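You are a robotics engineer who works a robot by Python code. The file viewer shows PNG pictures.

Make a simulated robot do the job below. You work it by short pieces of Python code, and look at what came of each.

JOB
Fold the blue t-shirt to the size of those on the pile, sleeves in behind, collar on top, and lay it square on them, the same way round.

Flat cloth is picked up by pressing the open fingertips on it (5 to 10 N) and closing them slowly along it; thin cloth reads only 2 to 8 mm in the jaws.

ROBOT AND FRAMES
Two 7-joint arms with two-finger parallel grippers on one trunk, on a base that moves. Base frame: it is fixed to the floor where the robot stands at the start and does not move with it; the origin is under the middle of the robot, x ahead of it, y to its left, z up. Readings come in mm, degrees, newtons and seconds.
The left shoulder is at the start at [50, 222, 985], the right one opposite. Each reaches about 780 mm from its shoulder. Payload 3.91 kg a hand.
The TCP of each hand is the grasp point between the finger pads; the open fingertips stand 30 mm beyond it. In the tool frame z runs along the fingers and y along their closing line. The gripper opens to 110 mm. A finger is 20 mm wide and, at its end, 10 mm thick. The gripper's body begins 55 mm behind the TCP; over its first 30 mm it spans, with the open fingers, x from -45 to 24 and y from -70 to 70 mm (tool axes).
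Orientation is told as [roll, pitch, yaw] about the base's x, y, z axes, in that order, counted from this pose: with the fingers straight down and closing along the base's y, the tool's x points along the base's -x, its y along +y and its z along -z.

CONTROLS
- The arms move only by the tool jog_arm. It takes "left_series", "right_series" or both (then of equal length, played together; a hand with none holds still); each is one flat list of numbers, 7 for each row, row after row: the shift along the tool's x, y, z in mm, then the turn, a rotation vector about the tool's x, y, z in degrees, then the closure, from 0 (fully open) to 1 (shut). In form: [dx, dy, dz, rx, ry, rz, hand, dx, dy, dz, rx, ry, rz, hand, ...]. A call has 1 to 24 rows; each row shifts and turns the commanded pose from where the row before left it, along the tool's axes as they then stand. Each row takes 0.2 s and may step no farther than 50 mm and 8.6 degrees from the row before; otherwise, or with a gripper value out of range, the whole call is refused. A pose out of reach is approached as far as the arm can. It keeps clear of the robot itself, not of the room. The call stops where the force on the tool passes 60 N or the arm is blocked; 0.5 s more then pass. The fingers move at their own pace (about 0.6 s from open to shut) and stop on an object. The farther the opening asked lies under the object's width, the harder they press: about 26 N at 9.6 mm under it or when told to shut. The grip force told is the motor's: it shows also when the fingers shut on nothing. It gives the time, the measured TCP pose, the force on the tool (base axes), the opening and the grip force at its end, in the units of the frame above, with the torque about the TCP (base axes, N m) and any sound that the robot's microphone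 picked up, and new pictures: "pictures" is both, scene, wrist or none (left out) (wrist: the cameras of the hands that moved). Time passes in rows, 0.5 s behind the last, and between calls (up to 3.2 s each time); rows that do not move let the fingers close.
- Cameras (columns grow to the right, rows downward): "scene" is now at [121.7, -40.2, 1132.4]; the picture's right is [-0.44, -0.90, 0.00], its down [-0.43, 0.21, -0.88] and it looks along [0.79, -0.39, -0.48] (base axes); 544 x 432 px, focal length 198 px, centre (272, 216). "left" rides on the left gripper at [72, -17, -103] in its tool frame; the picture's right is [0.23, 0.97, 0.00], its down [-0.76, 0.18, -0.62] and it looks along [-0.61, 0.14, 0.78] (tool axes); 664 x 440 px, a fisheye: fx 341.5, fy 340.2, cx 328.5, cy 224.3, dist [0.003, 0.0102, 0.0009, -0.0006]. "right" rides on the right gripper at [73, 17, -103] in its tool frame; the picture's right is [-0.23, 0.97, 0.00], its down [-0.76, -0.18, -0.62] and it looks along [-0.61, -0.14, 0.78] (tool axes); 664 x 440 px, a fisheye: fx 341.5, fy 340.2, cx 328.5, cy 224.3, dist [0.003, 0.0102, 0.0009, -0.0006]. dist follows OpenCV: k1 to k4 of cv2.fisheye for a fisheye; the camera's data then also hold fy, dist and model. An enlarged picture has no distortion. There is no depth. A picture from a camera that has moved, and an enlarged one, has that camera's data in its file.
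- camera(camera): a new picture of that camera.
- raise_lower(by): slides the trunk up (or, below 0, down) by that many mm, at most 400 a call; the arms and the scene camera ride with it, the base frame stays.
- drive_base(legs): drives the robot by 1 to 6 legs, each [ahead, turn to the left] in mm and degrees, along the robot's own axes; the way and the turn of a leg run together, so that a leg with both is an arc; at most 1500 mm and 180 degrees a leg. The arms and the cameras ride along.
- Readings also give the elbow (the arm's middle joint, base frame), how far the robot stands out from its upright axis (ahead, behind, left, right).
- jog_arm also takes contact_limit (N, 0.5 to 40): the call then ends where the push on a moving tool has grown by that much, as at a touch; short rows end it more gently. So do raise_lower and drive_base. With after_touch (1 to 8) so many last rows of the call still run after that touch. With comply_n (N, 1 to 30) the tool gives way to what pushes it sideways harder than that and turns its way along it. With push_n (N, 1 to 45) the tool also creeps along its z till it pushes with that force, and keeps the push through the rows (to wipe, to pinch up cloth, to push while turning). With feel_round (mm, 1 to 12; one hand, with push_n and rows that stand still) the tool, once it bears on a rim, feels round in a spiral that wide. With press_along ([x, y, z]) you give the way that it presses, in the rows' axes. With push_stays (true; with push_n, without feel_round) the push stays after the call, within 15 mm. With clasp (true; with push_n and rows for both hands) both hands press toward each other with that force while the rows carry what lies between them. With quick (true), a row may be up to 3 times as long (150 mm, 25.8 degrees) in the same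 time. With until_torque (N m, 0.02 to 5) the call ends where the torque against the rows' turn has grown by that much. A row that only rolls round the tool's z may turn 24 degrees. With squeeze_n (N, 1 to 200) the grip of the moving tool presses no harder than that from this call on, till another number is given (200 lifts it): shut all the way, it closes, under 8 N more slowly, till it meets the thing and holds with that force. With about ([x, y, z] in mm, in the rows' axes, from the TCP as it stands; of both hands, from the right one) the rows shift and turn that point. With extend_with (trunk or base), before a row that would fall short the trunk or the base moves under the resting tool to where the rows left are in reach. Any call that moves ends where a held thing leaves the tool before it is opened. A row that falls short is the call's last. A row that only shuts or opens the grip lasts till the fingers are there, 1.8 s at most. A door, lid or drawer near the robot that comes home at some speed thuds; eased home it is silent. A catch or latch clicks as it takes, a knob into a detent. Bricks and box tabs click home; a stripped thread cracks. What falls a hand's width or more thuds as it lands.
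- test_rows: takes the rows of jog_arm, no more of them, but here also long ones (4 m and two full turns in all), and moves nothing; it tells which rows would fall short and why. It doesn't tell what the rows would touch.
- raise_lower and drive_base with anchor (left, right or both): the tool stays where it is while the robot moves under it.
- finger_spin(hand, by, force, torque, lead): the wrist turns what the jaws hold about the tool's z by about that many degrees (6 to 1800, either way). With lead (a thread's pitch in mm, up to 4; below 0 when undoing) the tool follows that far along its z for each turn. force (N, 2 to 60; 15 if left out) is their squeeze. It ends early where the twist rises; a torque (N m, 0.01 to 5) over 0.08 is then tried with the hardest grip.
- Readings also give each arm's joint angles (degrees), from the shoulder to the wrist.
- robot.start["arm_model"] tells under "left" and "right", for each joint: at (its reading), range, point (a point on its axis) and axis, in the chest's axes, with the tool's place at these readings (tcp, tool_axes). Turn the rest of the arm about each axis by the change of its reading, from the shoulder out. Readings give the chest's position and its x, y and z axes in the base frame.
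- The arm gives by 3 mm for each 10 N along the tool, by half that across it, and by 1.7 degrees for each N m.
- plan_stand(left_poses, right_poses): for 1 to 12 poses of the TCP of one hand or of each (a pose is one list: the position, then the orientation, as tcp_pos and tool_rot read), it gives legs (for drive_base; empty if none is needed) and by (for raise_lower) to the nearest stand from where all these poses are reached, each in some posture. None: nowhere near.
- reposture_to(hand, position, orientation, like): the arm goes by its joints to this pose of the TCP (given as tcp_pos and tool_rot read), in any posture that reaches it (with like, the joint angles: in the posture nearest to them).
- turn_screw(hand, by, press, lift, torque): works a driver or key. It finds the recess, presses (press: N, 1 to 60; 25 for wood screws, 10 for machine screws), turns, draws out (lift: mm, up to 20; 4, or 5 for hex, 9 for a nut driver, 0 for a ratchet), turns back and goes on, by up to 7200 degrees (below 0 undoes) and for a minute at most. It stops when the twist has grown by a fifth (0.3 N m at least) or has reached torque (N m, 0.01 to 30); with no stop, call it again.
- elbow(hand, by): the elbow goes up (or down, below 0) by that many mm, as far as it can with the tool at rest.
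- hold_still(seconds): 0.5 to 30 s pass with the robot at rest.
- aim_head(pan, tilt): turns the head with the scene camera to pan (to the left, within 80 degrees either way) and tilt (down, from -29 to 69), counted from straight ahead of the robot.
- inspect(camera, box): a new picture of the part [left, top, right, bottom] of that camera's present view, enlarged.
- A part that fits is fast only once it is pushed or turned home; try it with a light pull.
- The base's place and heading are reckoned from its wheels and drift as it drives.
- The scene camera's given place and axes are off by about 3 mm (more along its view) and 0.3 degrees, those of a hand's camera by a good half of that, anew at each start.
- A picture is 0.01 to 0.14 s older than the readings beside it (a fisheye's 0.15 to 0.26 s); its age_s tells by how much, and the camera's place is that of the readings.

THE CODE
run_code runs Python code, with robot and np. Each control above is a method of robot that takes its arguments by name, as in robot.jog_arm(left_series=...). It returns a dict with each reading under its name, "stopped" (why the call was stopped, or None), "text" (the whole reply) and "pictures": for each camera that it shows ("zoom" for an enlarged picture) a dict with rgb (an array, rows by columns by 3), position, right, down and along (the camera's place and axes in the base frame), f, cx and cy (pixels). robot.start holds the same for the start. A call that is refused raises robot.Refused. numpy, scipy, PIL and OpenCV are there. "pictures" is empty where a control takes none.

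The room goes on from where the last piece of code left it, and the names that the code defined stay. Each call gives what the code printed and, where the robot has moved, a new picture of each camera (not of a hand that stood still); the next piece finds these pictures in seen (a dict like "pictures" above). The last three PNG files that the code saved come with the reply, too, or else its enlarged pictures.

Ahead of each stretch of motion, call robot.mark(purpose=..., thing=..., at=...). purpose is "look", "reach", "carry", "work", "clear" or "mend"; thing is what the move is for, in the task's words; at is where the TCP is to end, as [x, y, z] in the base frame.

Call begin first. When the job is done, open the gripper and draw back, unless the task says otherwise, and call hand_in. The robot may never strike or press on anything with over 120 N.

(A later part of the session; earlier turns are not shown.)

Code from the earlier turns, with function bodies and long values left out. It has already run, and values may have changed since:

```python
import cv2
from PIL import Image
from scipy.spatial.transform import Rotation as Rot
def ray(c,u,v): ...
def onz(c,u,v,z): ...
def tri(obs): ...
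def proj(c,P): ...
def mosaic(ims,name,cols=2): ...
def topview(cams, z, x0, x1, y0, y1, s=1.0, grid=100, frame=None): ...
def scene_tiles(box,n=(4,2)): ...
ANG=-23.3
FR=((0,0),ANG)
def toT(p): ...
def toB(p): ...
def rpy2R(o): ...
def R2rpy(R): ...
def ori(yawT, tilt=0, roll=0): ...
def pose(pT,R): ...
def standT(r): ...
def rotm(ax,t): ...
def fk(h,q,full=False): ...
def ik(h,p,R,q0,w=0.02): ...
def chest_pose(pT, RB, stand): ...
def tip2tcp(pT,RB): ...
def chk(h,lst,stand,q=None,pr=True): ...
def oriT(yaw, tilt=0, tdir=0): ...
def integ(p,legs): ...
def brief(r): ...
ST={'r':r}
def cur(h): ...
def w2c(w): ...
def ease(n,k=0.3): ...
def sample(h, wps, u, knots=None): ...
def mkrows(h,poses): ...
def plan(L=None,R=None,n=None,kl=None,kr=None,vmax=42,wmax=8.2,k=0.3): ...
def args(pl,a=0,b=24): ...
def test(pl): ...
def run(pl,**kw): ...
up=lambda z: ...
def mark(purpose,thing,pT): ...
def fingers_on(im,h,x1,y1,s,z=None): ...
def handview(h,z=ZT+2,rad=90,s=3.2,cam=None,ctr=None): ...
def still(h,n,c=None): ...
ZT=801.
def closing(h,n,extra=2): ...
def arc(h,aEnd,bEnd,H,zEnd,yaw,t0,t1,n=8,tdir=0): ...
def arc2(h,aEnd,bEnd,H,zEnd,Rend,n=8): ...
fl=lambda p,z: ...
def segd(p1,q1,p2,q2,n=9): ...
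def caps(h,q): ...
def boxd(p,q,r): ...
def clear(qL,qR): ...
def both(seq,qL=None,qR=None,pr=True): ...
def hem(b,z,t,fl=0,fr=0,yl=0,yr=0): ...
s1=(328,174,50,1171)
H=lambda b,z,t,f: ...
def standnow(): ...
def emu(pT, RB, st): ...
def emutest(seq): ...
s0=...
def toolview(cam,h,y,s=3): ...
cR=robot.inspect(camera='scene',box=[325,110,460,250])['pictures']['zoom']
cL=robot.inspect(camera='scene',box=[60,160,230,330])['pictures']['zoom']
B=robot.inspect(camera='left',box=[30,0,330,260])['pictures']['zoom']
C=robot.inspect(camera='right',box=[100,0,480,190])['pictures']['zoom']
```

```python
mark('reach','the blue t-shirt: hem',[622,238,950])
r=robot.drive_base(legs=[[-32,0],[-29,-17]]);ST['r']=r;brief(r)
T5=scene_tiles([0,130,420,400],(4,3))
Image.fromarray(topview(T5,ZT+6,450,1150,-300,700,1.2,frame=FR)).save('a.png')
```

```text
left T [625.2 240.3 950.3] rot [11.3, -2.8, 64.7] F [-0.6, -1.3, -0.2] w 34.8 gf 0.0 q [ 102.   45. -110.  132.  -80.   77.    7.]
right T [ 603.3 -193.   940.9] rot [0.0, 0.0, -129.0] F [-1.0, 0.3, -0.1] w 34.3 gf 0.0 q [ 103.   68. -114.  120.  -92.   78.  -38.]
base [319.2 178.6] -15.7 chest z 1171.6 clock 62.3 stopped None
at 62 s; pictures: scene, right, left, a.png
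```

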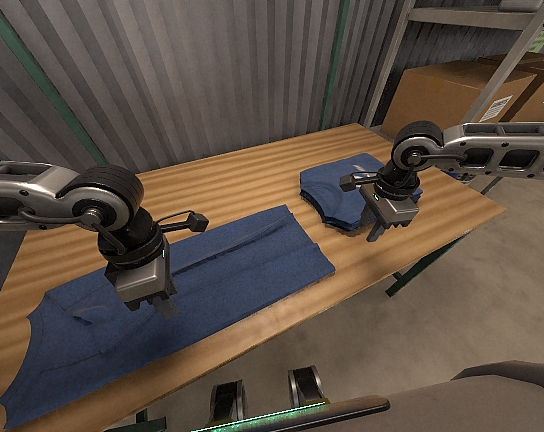

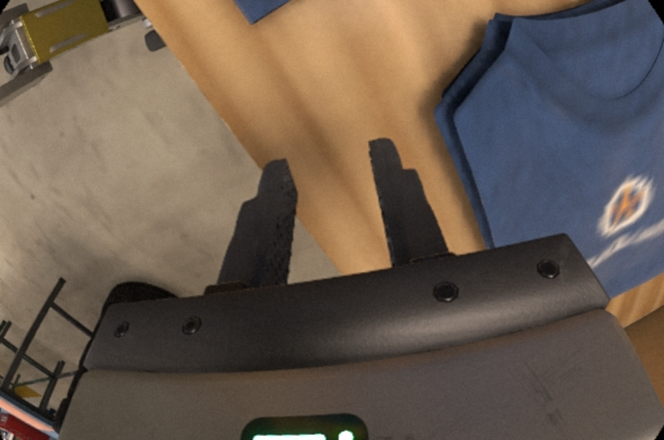

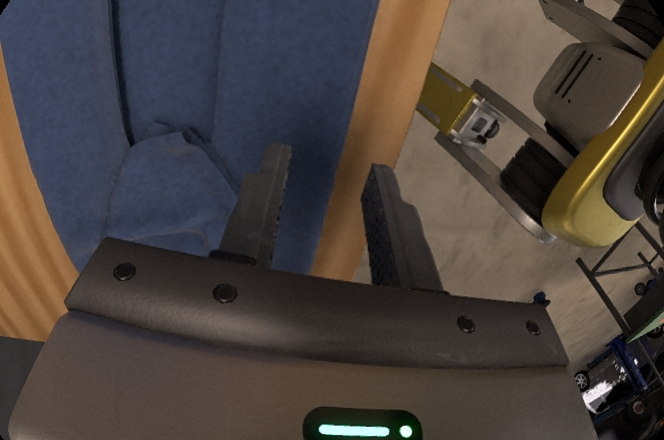

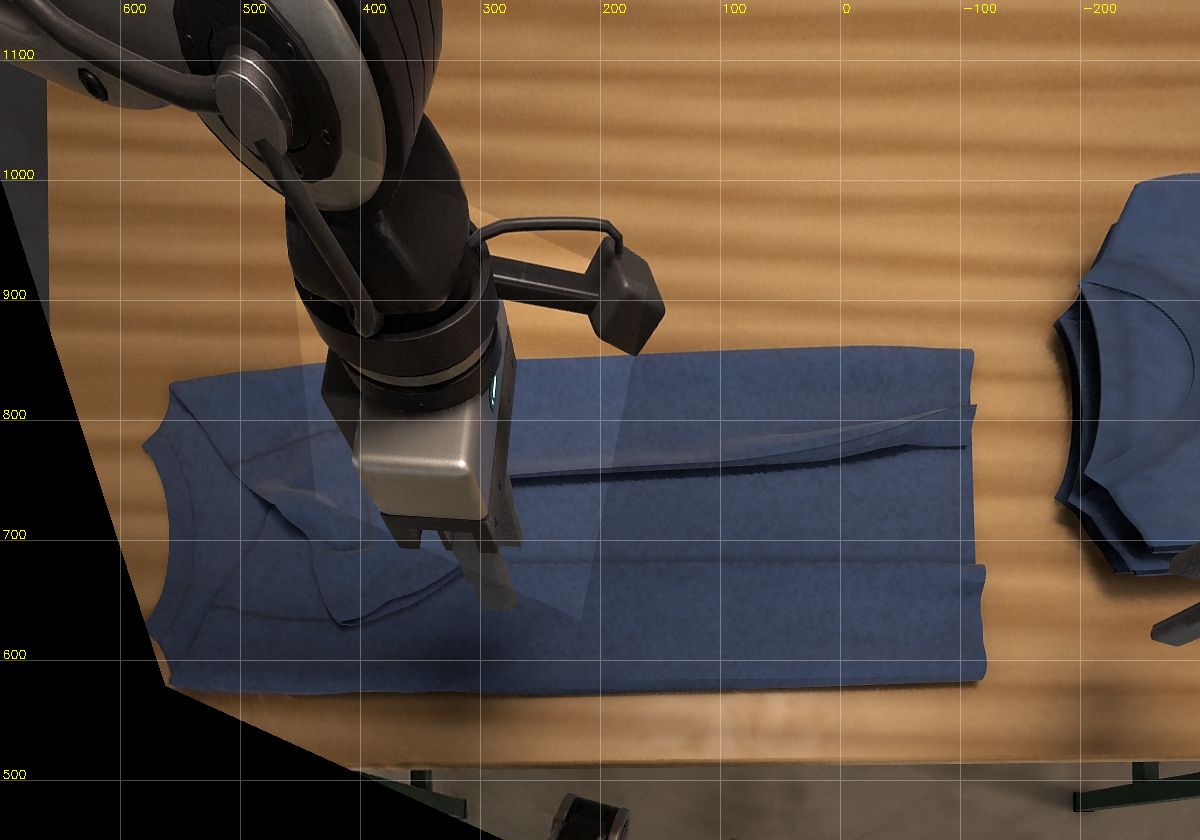

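```python
def caps(h,q):
    p,R,pts=fk(h,q,True);sy=-17 if h=='left' else 17
    return [(pts[1],pts[3],55),(pts[3],pts[5],48),(pts[5],p-70*R[:,2],48),(p+R@[-10,-45,-70],p+R@[-10,45,-70],36),(p+R@[78,sy-12,-113],p+R@[78,sy+12,-113],19)]
def simplan(L,R,n,kl,kr,k=0.3,st=None,pr=True):
    u=ease(n,k);a=sample('left',L,u,kl);b=sample('right',R,u,kr);st=st or standnow()
    o=both([(st,x[:2],y[:2]) for x,y in zip(a,b)],pr=False)
    if pr: print(o.round().T)
    return o
GL=np.array([617,-84,ZT+6]);GR=np.array([831,-78,ZT+6]);OL=oriT(180,9,0);OR=oriT(0,9,0)
Lw=[([612,60,ZT+95],oriT(140,0),w2c(42)),(GL+[-4,22,45],oriT(174,8),w2c(42)),(GL+up(7),OL,w2c(42))]
Rw=[([780,-140,ZT+125],oriT(-48,5),w2c(42)),(GR+[0,-8,55],oriT(-7,9),w2c(42)),(GR+up(7),OR,w2c(42))]
kk=[0,.48,.85,1]
o=simplan(Lw,Rw,18,kk,kk)
pl=plan(L=Lw,R=Rw,kl=kk,kr=kk,n=18);test(pl)
```

```text
[[  0.   0.   0.   0.   0.   0.   0.   0.   0.   0.   0.   0.   0.   0.
    0.   0.   0.   0.]
 [  0.   0.   0.   0.   0.   0.   0.   0.   0.   0.   0.   0.   0.   0.
    0.   0.   0.   0.]
 [226. 210. 189. 166. 142. 116.  95.  76.  59.  44.  31.  25.  25.  26.
   26.  26.  24.  22.]
 [ 84.  82.  78.  73.  68.  61.  54.  48.  41.  34.  28.  21.  15.  11.
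    9.   8.   8.   8.]]
rows 18 v 27.7 w 8.6
every row is in reach
at 62 s; pictures: scene
```

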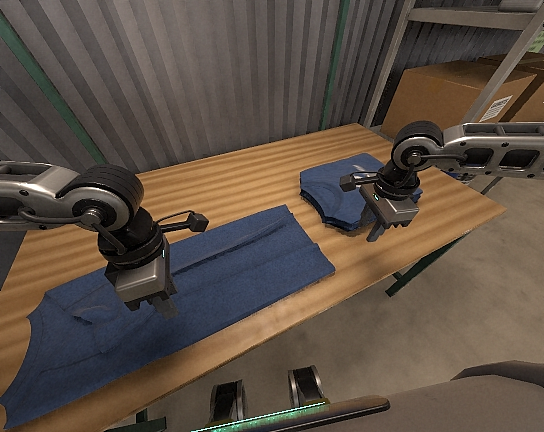

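```python
pl=plan(L=Lw,R=Rw,kl=kk,kr=kk,n=20)
mark('reach','the blue t-shirt: hem',tip2tcp(GL,OL))
r=run(pl)
print(clear(np.array(r['left_joint angles']),np.array(r['right_joint angles'])))
cl=robot.camera(camera='left')['pictures']['left'];cr=robot.camera(camera='right')['pictures']['right']
mosaic([handview('left',z=805,cam=cl),handview('right',z=805,cam=cr)],'c.png')
```

```text
rows 20 v 25.0 w 7.8
left T [612.1 -83.9 843.7] rot [-0.2, 8.8, 156.7] F [-0.4, -0.9, -0.3] w 40.8 gf 0.0 q [  81.  -22. -110.   69. -101.   75.  111.]
right T [826.3 -77.8 843.4] rot [-0.1, -8.9, -23.3] F [-0.6, -0.3, 1.0] w 40.5 gf 0.1 q [  84.   20. -108.   69.  -94.   61. -144.]
base [319.1 178.7] -15.7 chest z 1173.6 clock 66.8 stopped None
  >> left joints allow a turn about the tool's z of: [280.0, -60.0]
  >> right joints allow a turn about the tool's z of: [320.0, -20.0]
left tip [616.7 -83.8 814.1]
right tip [830.9 -77.9 813.8]
(np.float64(23.595563409284892), np.float64(5.491969804859679))
at 67 s; pictures: scene, right, left, c.png
```

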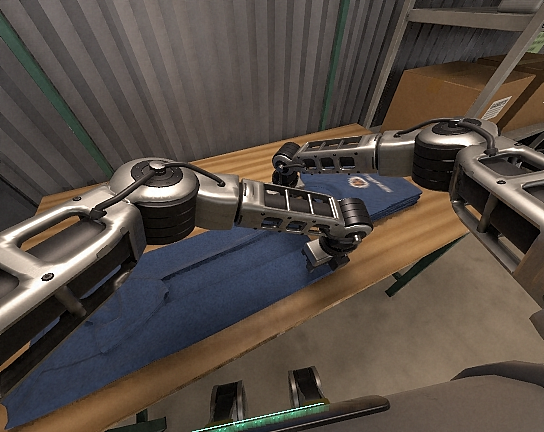

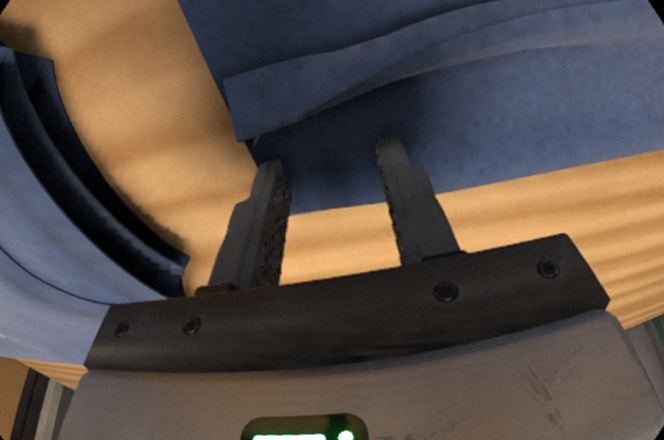

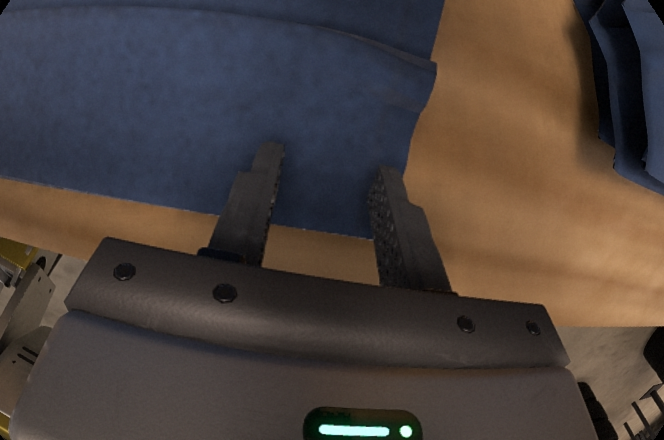

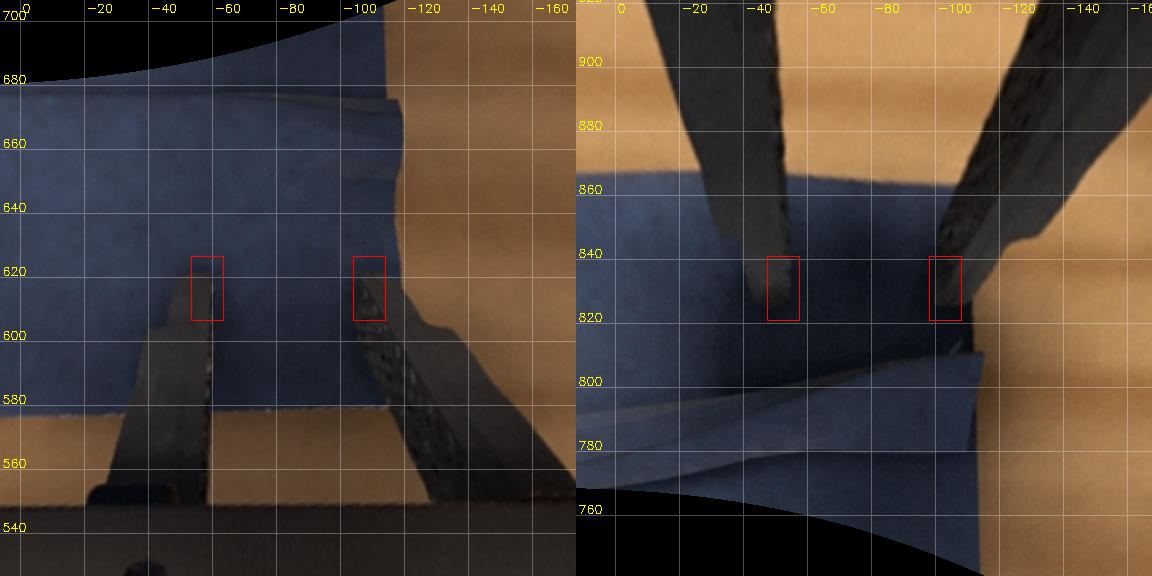

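```python
def closing2(h,ws):
    o=still(h,len(ws));o[:,6]=[w2c(w) for w in ws];return o
mark('work','the blue t-shirt: pinch the hem',tip2tcp(GL,OL))
o={h:still(h,6) for h in ('left','right')}
for h in o: o[h][:2,2]=2.5
r=run(o,push_n=8)
r=run({h:closing2(h,[36,31,26,21,16,11,0,0]) for h in ('left','right')},push_n=8)
```

```text
left T [613.2 -83.9 835.4] rot [0.3, 8.8, 156.7] F [-0.7, -0.6, 8.0] w 40.8 gf 0.1 q [  80.  -22. -111.   68. -101.   74.  111.]
right T [827.7 -77.8 836.3] rot [-0.2, -8.9, -23.3] F [-3.1, 1.9, 7.9] w 40.5 gf 0.4 q [  83.   20. -108.   67.  -94.   61. -145.]
base [319.  178.7] -15.7 chest z 1173.3 clock 68.1 stopped None
  >> left joints allow a turn about the tool's z of: [280.0, -60.0]
  >> right joints allow a turn about the tool's z of: [320.0, -20.0]
left tip [617.8 -84.1 805.8]
right tip [832.3 -77.9 806.7]
left T [613.3 -83.9 835.9] rot [0.0, 9.1, 156.6] F [0.8, 0.3, 6.5] w 8.4 gf 13.4 q [  80.  -22. -111.   68. -101.   74.  111.]
right T [828.2 -77.6 836.1] rot [-0.1, -9.2, -23.2] F [-2.5, 0.9, 8.0] w 4.1 gf 26.1 q [  83.   20. -108.   67.  -94.   60. -145.]
base [319.  178.7] -15.7 chest z 1173.3 clock 75.9 stopped None
  >> left joints allow a turn about the tool's z of: [280.0, -60.0]
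  >> right joints allow a turn about the tool's z of: [320.0, -20.0]
left tip [618.1 -84.  806.3]
right tip [833.  -77.7 806.5]
at 76 s; pictures: scene, right, left
```

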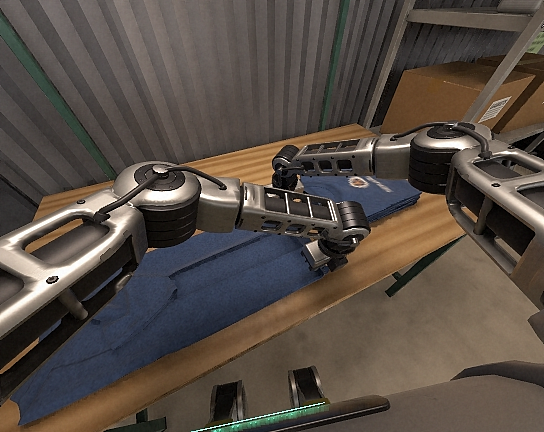

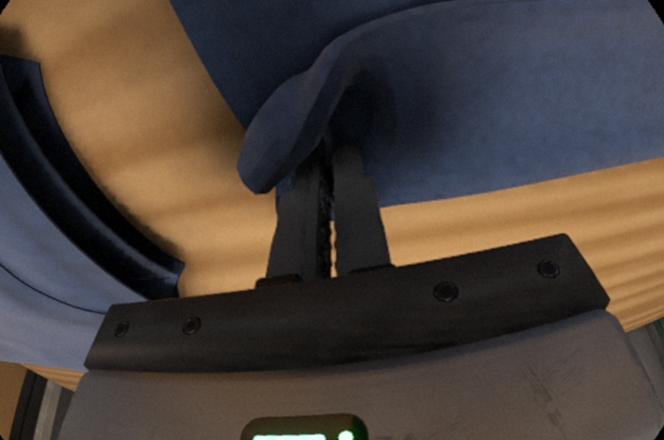

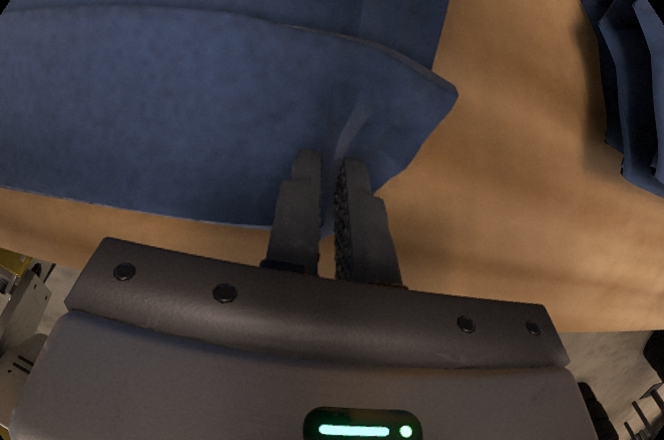

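```python
B=robot.inspect(camera='left',box=[250,30,480,260])['pictures']['zoom'];C=robot.inspect(camera='right',box=[180,0,430,250])['pictures']['zoom']
g=lambda im:(255*(im/255.)**0.7).astype(np.uint8)
mosaic([g(B['rgb']),g(C['rgb'])],'a.png')
mosaic([g(handview('left',z=805,cam=seen['left'])),g(handview('right',z=805,cam=seen['right']))],'c.png')
T5=scene_tiles([0,130,420,430],(4,3))
Image.fromarray(topview(T5,ZT+6,450,1150,-300,700,1.2,frame=FR)).save('b.png')
```

```text
at 76 s; pictures: a.png, c.png, b.png
```

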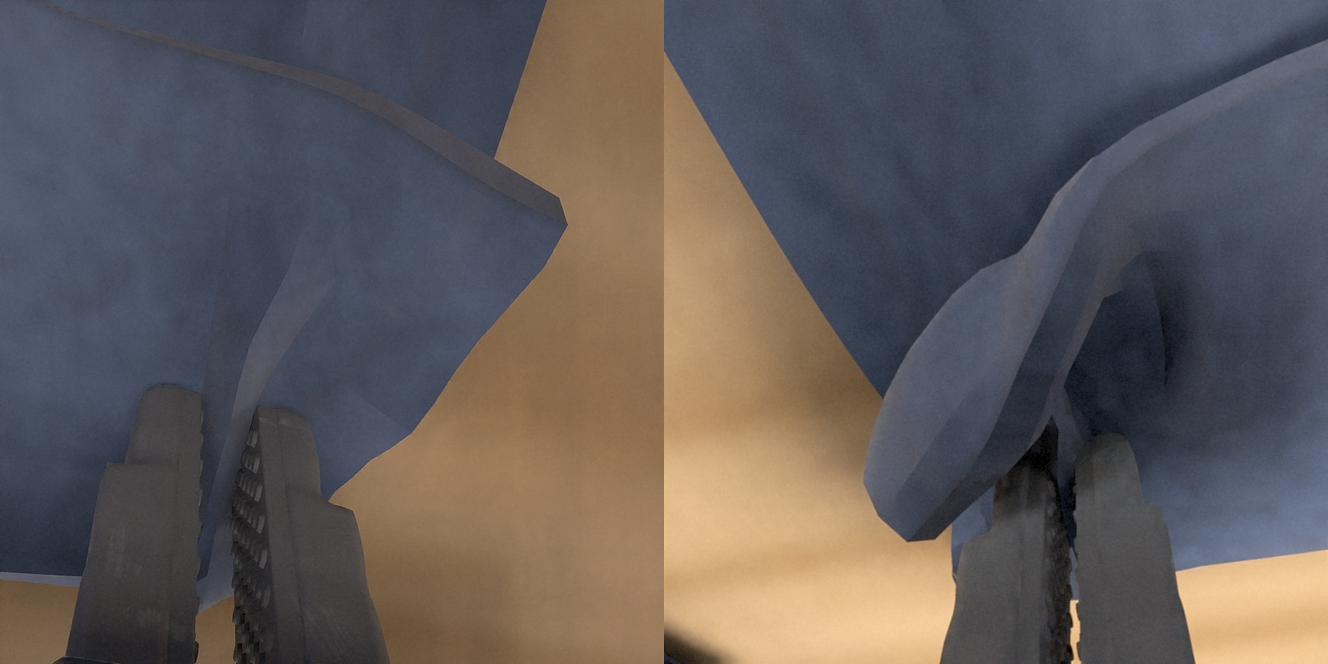

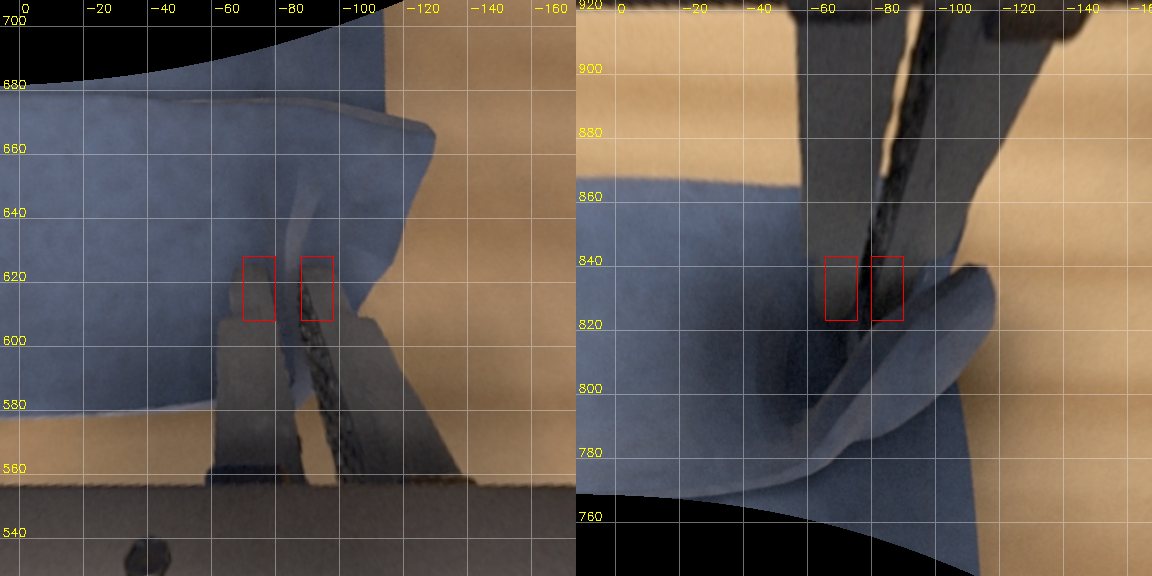

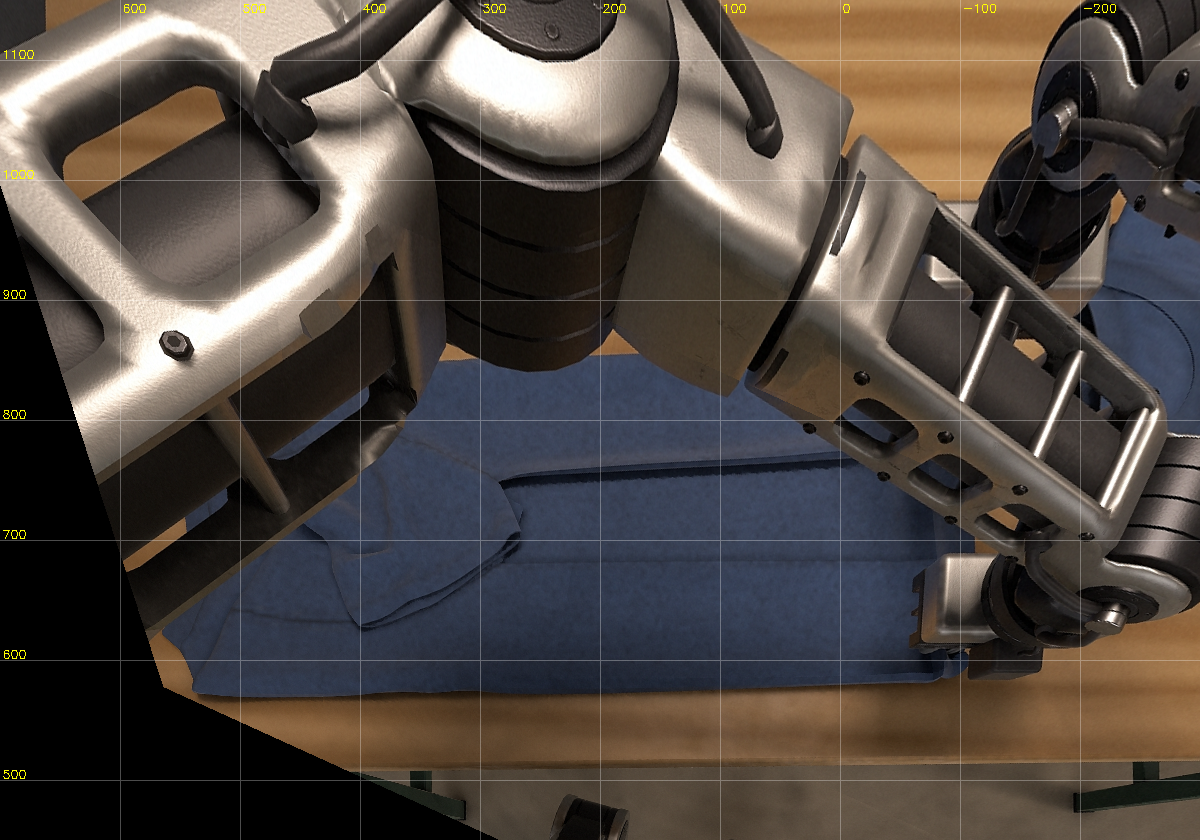

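```python
def tiltb(R,t): return Rot.from_rotvec(Rot.from_euler('z',ANG,degrees=True).apply([-1,0,0])*np.radians(t)).as_matrix()@R
def hem2(b,z,t,fl,fr):
    da=-(b+84)*0.0165
    return (np.array([618+da,b,ZT+z]),tiltb(oriT(180,fl,0),t)),(np.array([833+da,b+6,ZT+z]),tiltb(oriT(0,fr,0),t))
qL0=np.array(ST['r']['left_joint angles']);qR0=np.array(ST['r']['right_joint angles'])
for b in (120,160,200):
  for f in (9,20):
    seq=[((319,178.7,-15.7,1173),*hem2(20,130,0,f,f)),((319,178.7,-15.7,1173),*hem2(b,225,0,f,f))]+[((319,178.7,th,1173),*hem2(b,225,0,f,f)) for th in (0,15,30,42,52)]
    print(b,f,both(seq,pr=False)[1:].round().tolist())
for th in (40,46,52):
  for f in (12,20):
    s=(319,178.7,th,1173)
    seq=[((319,178.7,-15.7,1173),*hem2(20,130,0,f,f)),((319,178.7,15,1173),*hem2(180,225,0,f,f)),(s,*hem2(200,225,0,f,f)),(s,*hem2(380,170,14,f,f)),(s,*hem2(487,35,22,f,f)),(s,*hem2(550,25,0,f,f))]
    print(th,f,both(seq,pr=False)[2:].round().tolist())
```

```text
120 9 [[0.0, 0.0, 28.0, 28.0], [0.0, 0.0, 28.0, 38.0], [0.0, 0.0, 28.0, 20.0], [11.0, 0.0, 30.0, 5.0], [47.0, 0.0, 15.0, 3.0], [76.0, 0.0, -19.0, -1.0]]
120 20 [[0.0, 0.0, 39.0, 35.0], [0.0, 0.0, 49.0, 34.0], [0.0, 0.0, 49.0, 19.0], [9.0, 0.0, 38.0, 4.0], [41.0, 0.0, 6.0, 1.0], [66.0, 0.0, -26.0, -17.0]]
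160 9 [[0.0, 0.0, 28.0, 18.0], [0.0, 0.0, 28.0, 48.0], [0.0, 0.0, 28.0, 31.0], [0.0, 0.0, 28.0, 13.0], [20.0, 0.0, 32.0, 4.0], [49.0, 0.0, 3.0, 2.0]]
160 20 [[0.0, 0.0, 40.0, 26.0], [0.0, 0.0, 49.0, 44.0], [0.0, 0.0, 49.0, 29.0], [0.0, 0.0, 49.0, 14.0], [12.0, 0.0, 23.0, 3.0], [38.0, 0.0, -4.0, -4.0]]
200 9 [[0.0, 0.0, 28.0, 8.0], [0.0, 0.0, 28.0, 41.0], [0.0, 0.0, 28.0, 41.0], [0.0, 0.0, 28.0, 23.0], [0.0, 0.0, 28.0, 10.0], [23.0, 0.0, 24.0, 4.0]]
200 20 [[11.0, 0.0, 30.0, 16.0], [0.0, 0.0, 49.0, 44.0], [0.0, 0.0, 49.0, 39.0], [0.0, 0.0, 49.0, 24.0], [0.0, 0.0, 47.0, 13.0], [11.0, 0.0, 16.0, 3.0]]
40 12 [[0.0, 0.0, 32.0, 13.0], [0.0, 0.0, 32.0, 61.0], [0.0, 21.0, 24.0, 11.0], [0.0, 9.0, 28.0, 11.0]]
40 20 [[0.0, 0.0, 49.0, 15.0], [0.0, 0.0, 48.0, 61.0], [0.0, 11.0, 45.0, 8.0], [0.0, 1.0, 48.0, 8.0]]
46 12 [[2.0, 0.0, 33.0, 5.0], [0.0, 0.0, 32.0, 54.0], [0.0, 5.0, 30.0, 18.0], [0.0, 0.0, 32.0, 32.0]]
46 20 [[0.0, 0.0, 33.0, 9.0], [0.0, 0.0, 48.0, 60.0], [0.0, 0.0, 47.0, 25.0], [0.0, 0.0, 49.0, 34.0]]
52 12 [[19.0, 0.0, 22.0, 4.0], [0.0, 0.0, 32.0, 45.0], [0.0, 0.0, 31.0, 42.0], [0.0, 0.0, 32.0, 50.0]]
52 20 [[11.0, 0.0, 16.0, 3.0], [0.0, 0.0, 48.0, 50.0], [0.0, 0.0, 47.0, 44.0], [0.0, 0.0, 49.0, 50.0]]
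at 76 s; pictures: none, as the robot has not moved
```

```python
W=[hem2(-70,42,0,9,9),hem2(0,150,0,10,10),hem2(100,222,0,12,12),hem2(195,250,0,13,13)]
Lw=[(*w[0],1) for w in W];Rw=[(*w[1],1) for w in W]
o=simplan(Lw,Rw,15,None,None)
pl=plan(L=Lw,R=Rw,n=16)
t=robot.test_rows(**args(pl))['text'];print(t)
if t.startswith('every'):
    mark('work','the blue t-shirt: fold the hem up to the collar',tip2tcp(*W[-1][0]))
    r=run(pl)
    print(clear(np.array(r['left_joint angles']),np.array(r['right_joint angles'])))
```

```text
[[ 0.  0.  0.  0.  0.  0.  0.  0.  0.  0.  0.  0.  0.  0.  0.]
 [ 0.  0.  0.  0.  0.  0.  0.  0.  0.  0.  0.  0.  0.  0.  0.]
 [22. 22. 24. 27. 28. 29. 29. 30. 31. 32. 33. 33. 34. 34. 34.]
 [ 8. 10. 13. 17. 21. 26. 31. 36. 42. 36. 30. 24. 19. 15. 12.]]
rows 16 v 32.3 w 0.5
every row is in reach
left T [ 607.1  195.  1076.7] rot [0.0, 12.8, 156.6] F [0.2, -1.5, -0.6] w 8.4 gf 12.9 q [109.  32. -83. 139. -78.  96. 123.]
right T [ 822.4  200.1 1076.1] rot [0.2, -12.5, -23.3] F [0.5, 1.2, -1.6] w 3.8 gf 26.0 q [ 105.  -16.  -94.   54.  -83.   85. -125.]
base [319.  178.7] -15.7 chest z 1173.3 clock 79.6 stopped None
  >> left joints allow a turn about the tool's z of: [290.0, -50.0]
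  >> right joints allow a turn about the tool's z of: [300.0, -40.0]
left tip [ 613.7  195.  1047.4]
right tip [ 828.9  200.2 1046.8]
(np.float64(34.659764460281934), np.float64(12.719652276771683))
at 80 s; pictures: scene, right, left
```

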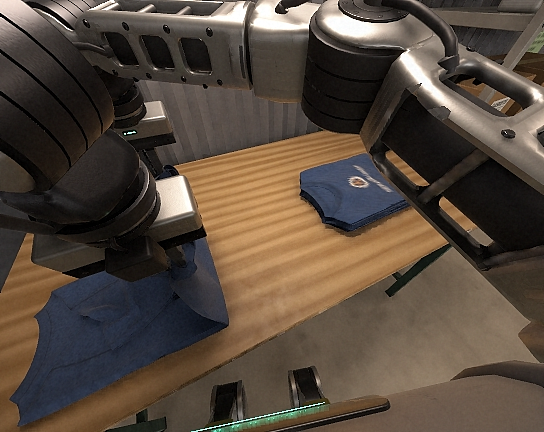

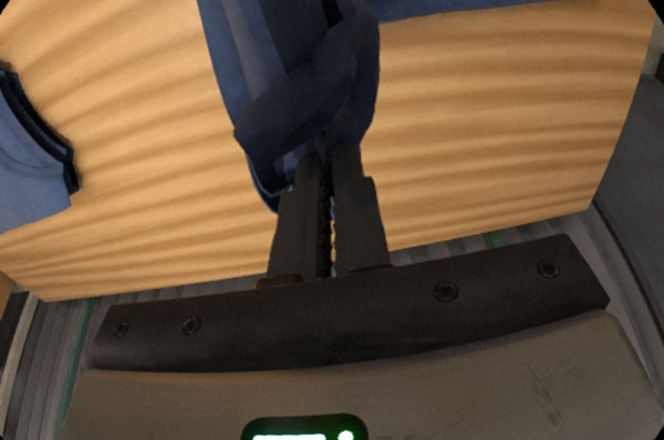

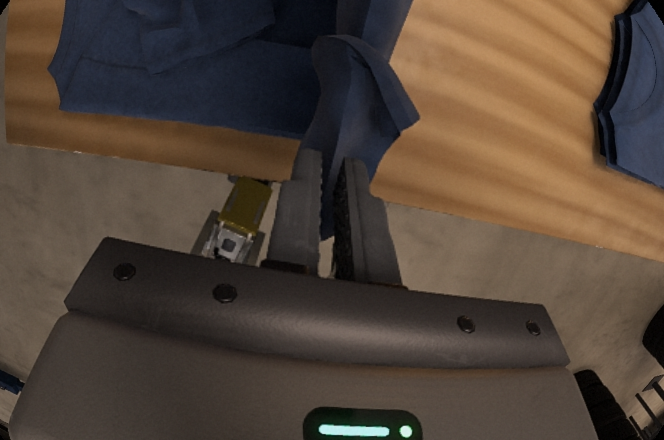

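```python
r=robot.drive_base(legs=[[0,60]],anchor='both');ST['r']=r;brief(r)
print(cur('left')[0],cur('right')[0],clear(np.array(r['left_joint angles']),np.array(r['right_joint angles'])))
T6=scene_tiles([100,100,544,430],(4,3))
Image.fromarray(topview(T6,ZT+4,450,1150,-300,700,1.2,frame=FR)).save('b.png')
```

```text
left T [ 607.4  195.4 1076.9] rot [-0.1, 12.9, 156.8] F [1.5, 0.2, -0.1] w 8.4 gf 12.6 q [107. -19. -81.  99. -86.  87.  76.]
right T [ 822.3  200.7 1076.6] rot [0.2, -12.7, -23.1] F [-1.0, -0.2, -1.4] w 3.8 gf 26.1 q [ 120.   74. -105.  123.  -88.   98.  -89.]
base [322.7 178.1] 44.5 chest z 1172.4 clock 92.0 stopped None
[ 614.14369968  195.47301234 1047.65720871] [ 828.86265141  200.84092227 1047.33414198] (np.float64(30.796618711763784), np.float64(8.663926864010165))
at 92 s; pictures: scene, b.png
```

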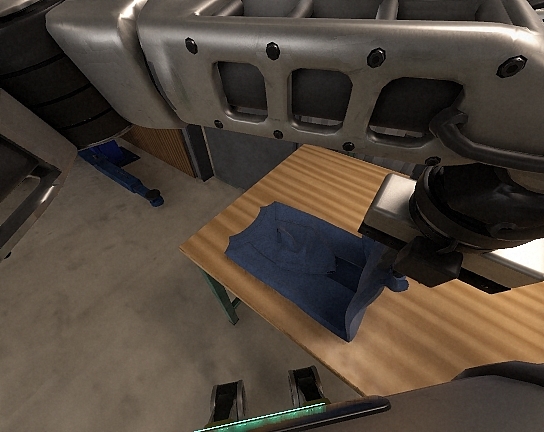

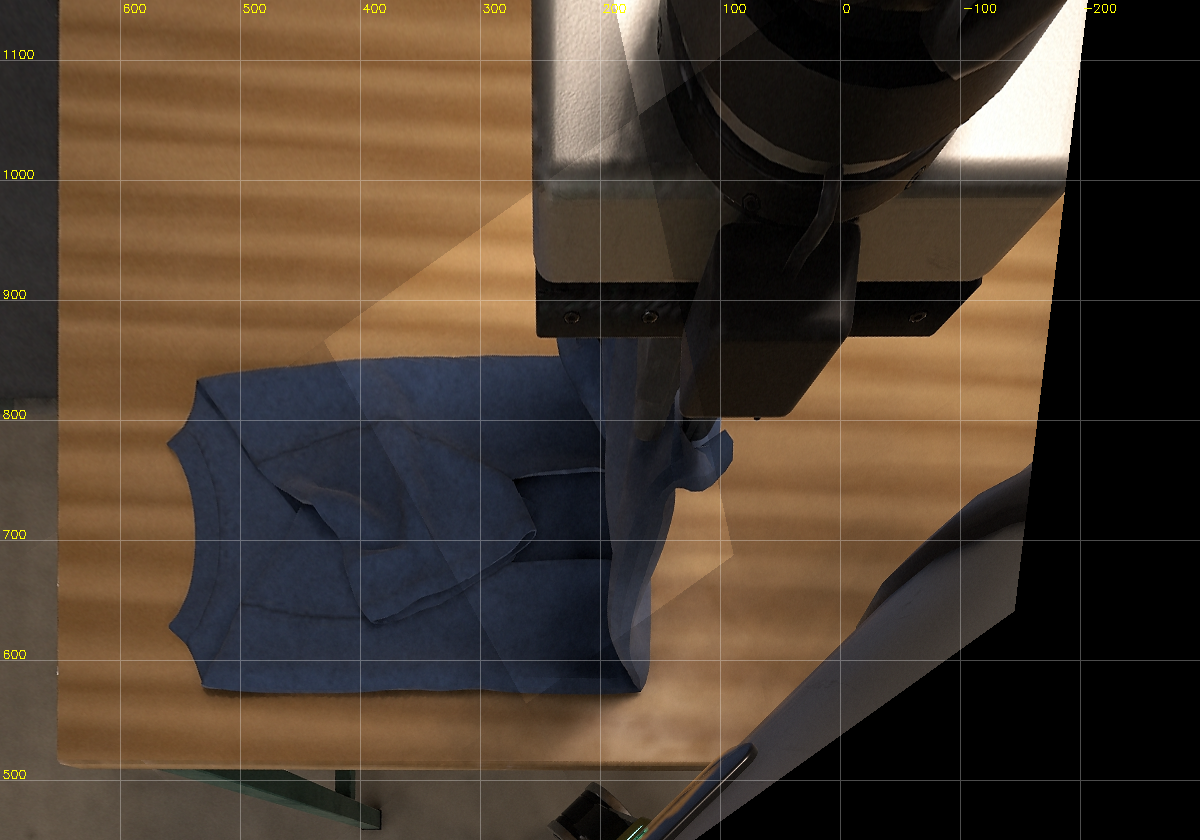

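```python
W=[hem2(300,238,7,15,16),hem2(400,165,14,17,19),hem2(458,85,19,18,21),hem2(478,34,22,18,22)]
Lw=[(*w[0],1) for w in W];Rw=[(*w[1],1) for w in W]
o=simplan(Lw,Rw,15,None,None)
pl=plan(L=Lw,R=Rw,n=17)
t=robot.test_rows(**args(pl))['text'];print(t)
if t.startswith('every'):
    mark('work','the blue t-shirt: fold the hem up to the collar',tip2tcp(*W[-1][0]))
    r=run(pl)
    print(clear(np.array(r['left_joint angles']),np.array(r['right_joint angles'])))
    T6=scene_tiles([150,150,480,400],(3,3))
    Image.fromarray(topview(T6,ZT+10,480,980,100,660,2,grid=50,frame=FR)).save('b.png')
```

```text
[[ 0.  0.  0.  0.  0.  0.  0.  0.  0.  0.  0.  0.  0.  0.  0.]
 [ 0.  0.  0.  0.  0.  0.  0.  0.  0.  0.  0.  0.  0.  0.  0.]
 [34. 35. 35. 36. 37. 38. 39. 40. 41. 41. 42. 42. 42. 42. 42.]
 [11. 16. 23. 31. 40. 47. 55. 61. 61. 54. 47. 40. 35. 30. 26.]]
rows 17 v 31.8 w 2.0
every row is in reach
left T [599.7 488.2 861. ] rot [22.6, 16.9, 163.5] F [1.6, 2.2, 0.6] w 8.1 gf 11.4 q [ 69.  34. -90.  99. -95.  56.  20.]
right T [812.7 494.3 860.9] rot [-23.5, -20.6, -14.8] F [-1.1, -4.9, 0.4] w 3.8 gf 25.9 q [  81.   -7. -116.   32.  -98.   88.  -97.]
base [322.7 178.1] 44.5 chest z 1171.8 clock 96.1 stopped None
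  >> left joints allow a turn about the tool's z of: [190.0, -150.0]
  >> right joints allow a turn about the tool's z of: [270.0, -70.0]
left tip [609.1 477.7 834.5]
right tip [824.  483.9 835.1]
(np.float64(42.241833819412264), np.float64(25.52595154830051))
at 96 s; pictures: scene, right, left, b.png
```

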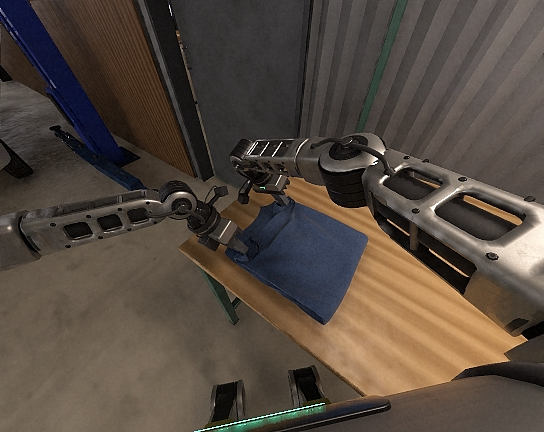

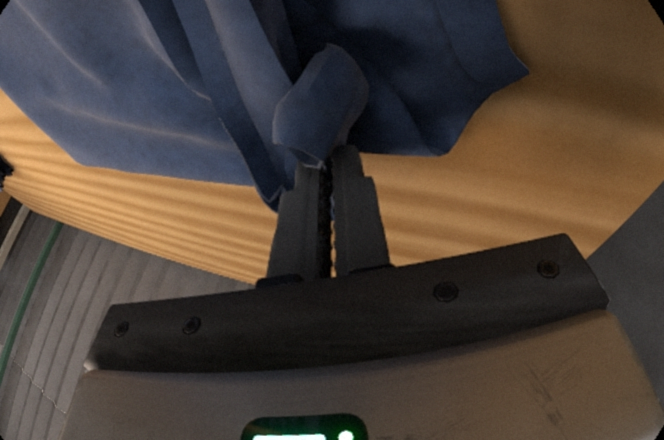

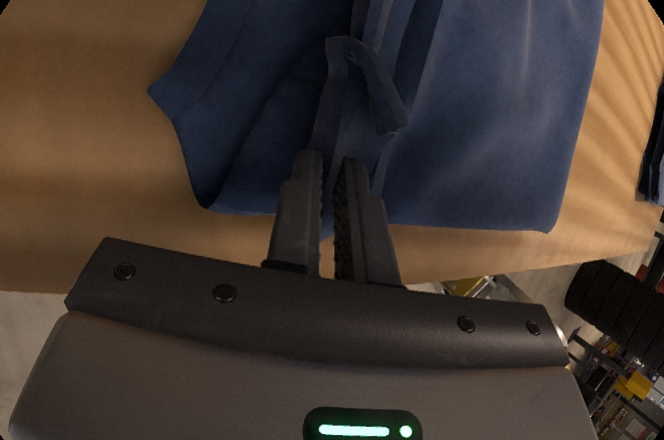

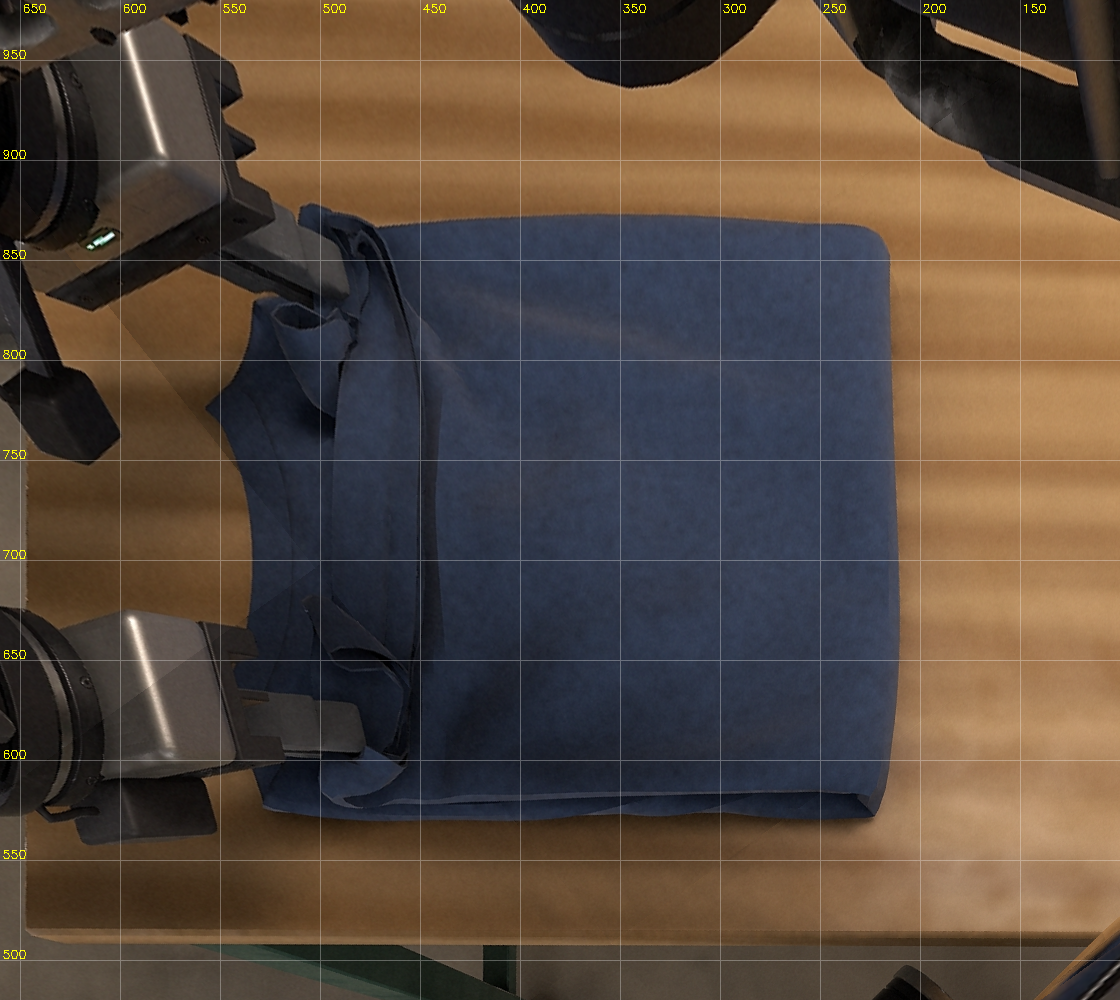

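```python
def hw(b,z,t,w,da=-6):
    l,r_=hem2(b,z,t,17,22);return (l[0]+[da,0,0],l[1],w2c(w)),(r_[0]+[da,0,0],r_[1],w2c(w))
W=[hw(479,29,22,0,-5),hw(480,28,20,26),hw(502,22,11,26),hw(526,20,3,26),hw(549,20,-3,26),hw(552,50,-6,26),hw(520,115,-6,34)]
kk=[0,.07,.2,.36,.52,.68,.81,1]
Lw=[w[0] for w in W];Rw=[w[1] for w in W]
o=simplan(Lw,Rw,18,kk,kk,k=0.1)
pl=plan(L=Lw,R=Rw,n=19,kl=kk,kr=kk,k=0.1)
t=robot.test_rows(**args(pl))['text'];print(t)
if t.startswith('every'):
    mark('clear','the blue t-shirt',tip2tcp(*W[-1][0][:2]))
    r=run(pl)
    T6=scene_tiles([150,150,480,400],(3,3))
    Image.fromarray(topview(T6,ZT+10,480,980,100,660,2,grid=50,frame=FR)).save('b.png')
```

```text
[[ 0.  0.  0.  0.  0.  0.  0.  0.  0.  0.  0.  0.  0.  0.  0.  0.  0.  0.]
 [ 0.  0.  0.  0.  0.  0.  0.  0.  0.  0.  0.  0.  0.  0.  0.  0.  0.  0.]
 [42. 40. 40. 40. 40. 41. 41. 41. 41. 41. 42. 42. 42. 42. 42. 42. 42. 42.]
 [26. 26. 27. 29. 31. 32. 33. 34. 34. 34. 33. 34. 36. 39. 41. 45. 49. 51.]]
rows 19 v 21.5 w 3.2
every row is in reach
left T [593.  518.2 943.9] rot [-5.9, 16.9, 154.8] F [0.3, 0.0, -0.3] w 32.9 gf 0.0 q [  86.   32.  -95.  112. -110.   75.   38.]
right T [805.4 523.3 943.7] rot [6.4, -21.9, -25.7] F [-1.4, -0.5, -1.4] w 34.0 gf 0.0 q [  95.   12. -110.   69. -102.   74.  -74.]
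base [322.7 178.1] 44.5 chest z 1171.8 clock 101.4 stopped None
  >> left joints allow a turn about the tool's z of: [210.0, -160.0]
  >> right joints allow a turn about the tool's z of: [250.0, -90.0]
left tip [601.8 521.  915.3]
right tip [816.6 526.2 916. ]
at 101 s; pictures: scene, right, left, b.png
```

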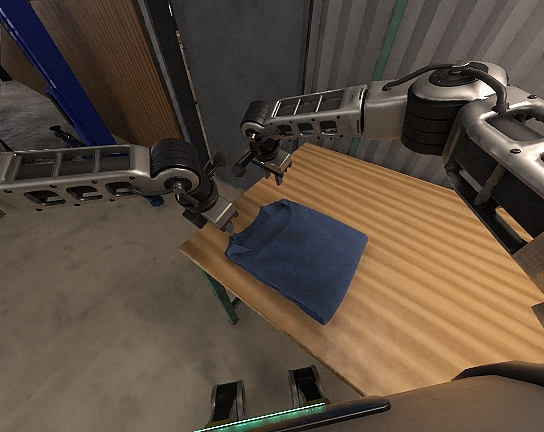

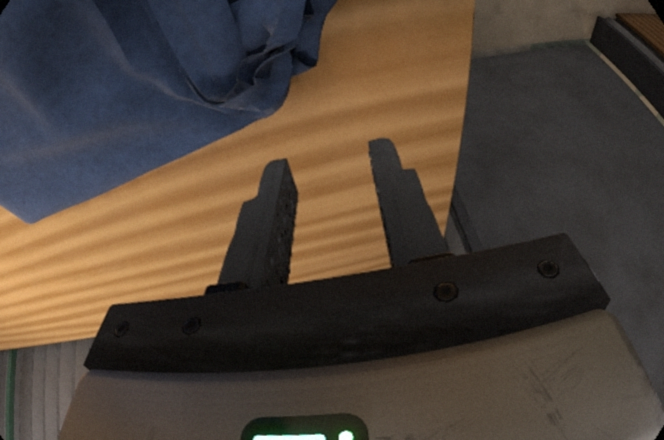

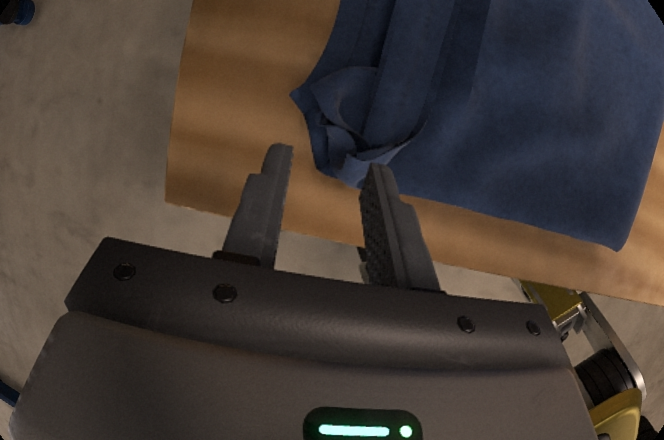

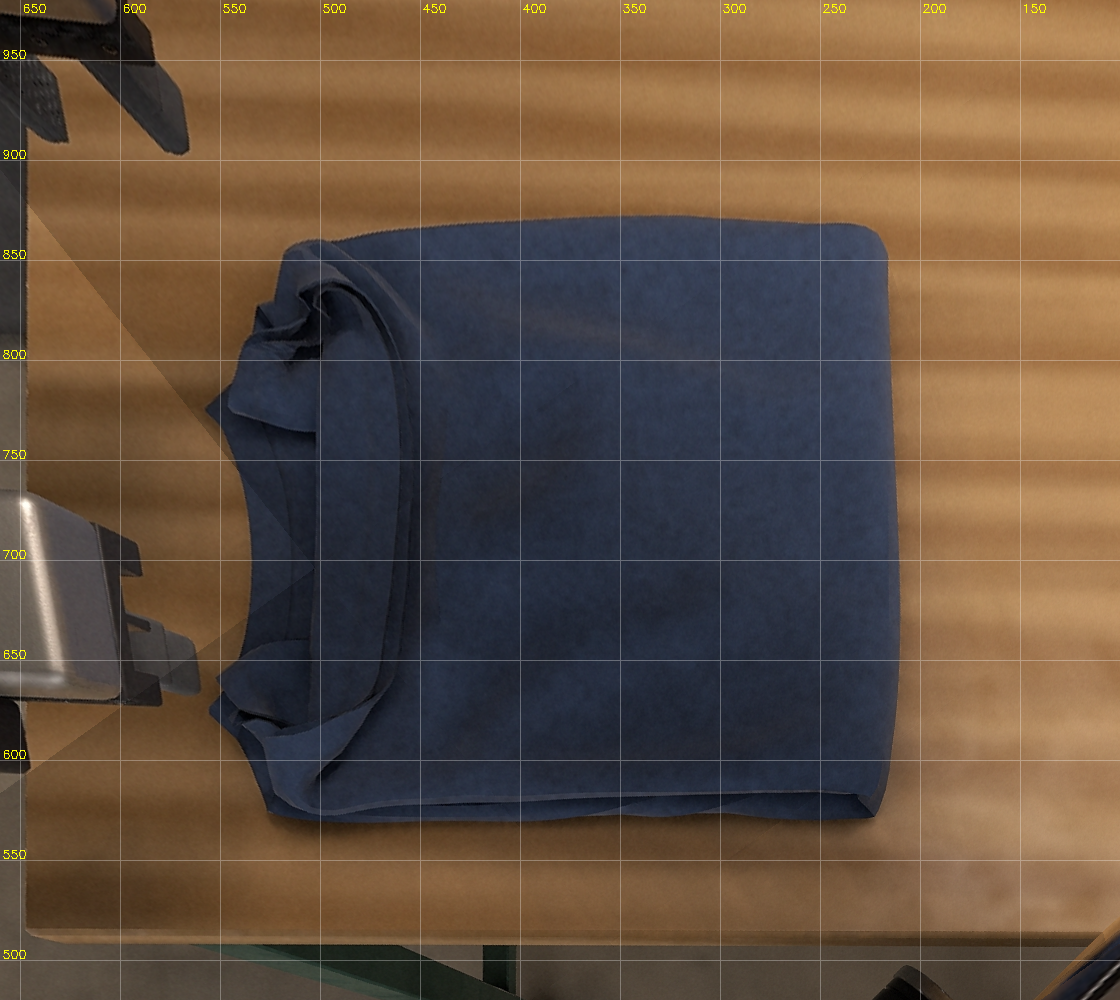

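```python
A=robot.inspect(camera='scene',box=[215,190,305,270])['pictures']['zoom']
B=robot.inspect(camera='left',box=[280,0,500,200])['pictures']['zoom'];C=robot.inspect(camera='right',box=[120,0,340,140])['pictures']['zoom']
g2=lambda im:(255*np.clip(im/255.*1.3,0,1)**0.75).astype(np.uint8)
mosaic([g2(B['rgb']),g2(C['rgb'])],'a.png')
Image.fromarray(cv2.resize(g2(A['rgb']),None,fx=2,fy=2,interpolation=cv2.INTER_CUBIC)).save('b.png')
mosaic([g2(topview([c],ZT+20,560,880,400,580,2.6,grid=20,frame=FR)) for c in (A,B,C)],'c.png',3)
print([toT(c['position']).round() for c in (A,B,C)])
```

```text
[array([ 417.,  250., 1290.]), array([ 633.,  525., 1066.]), array([ 698.,  534., 1015.])]
at 101 s; pictures: a.png, b.png, c.png
```

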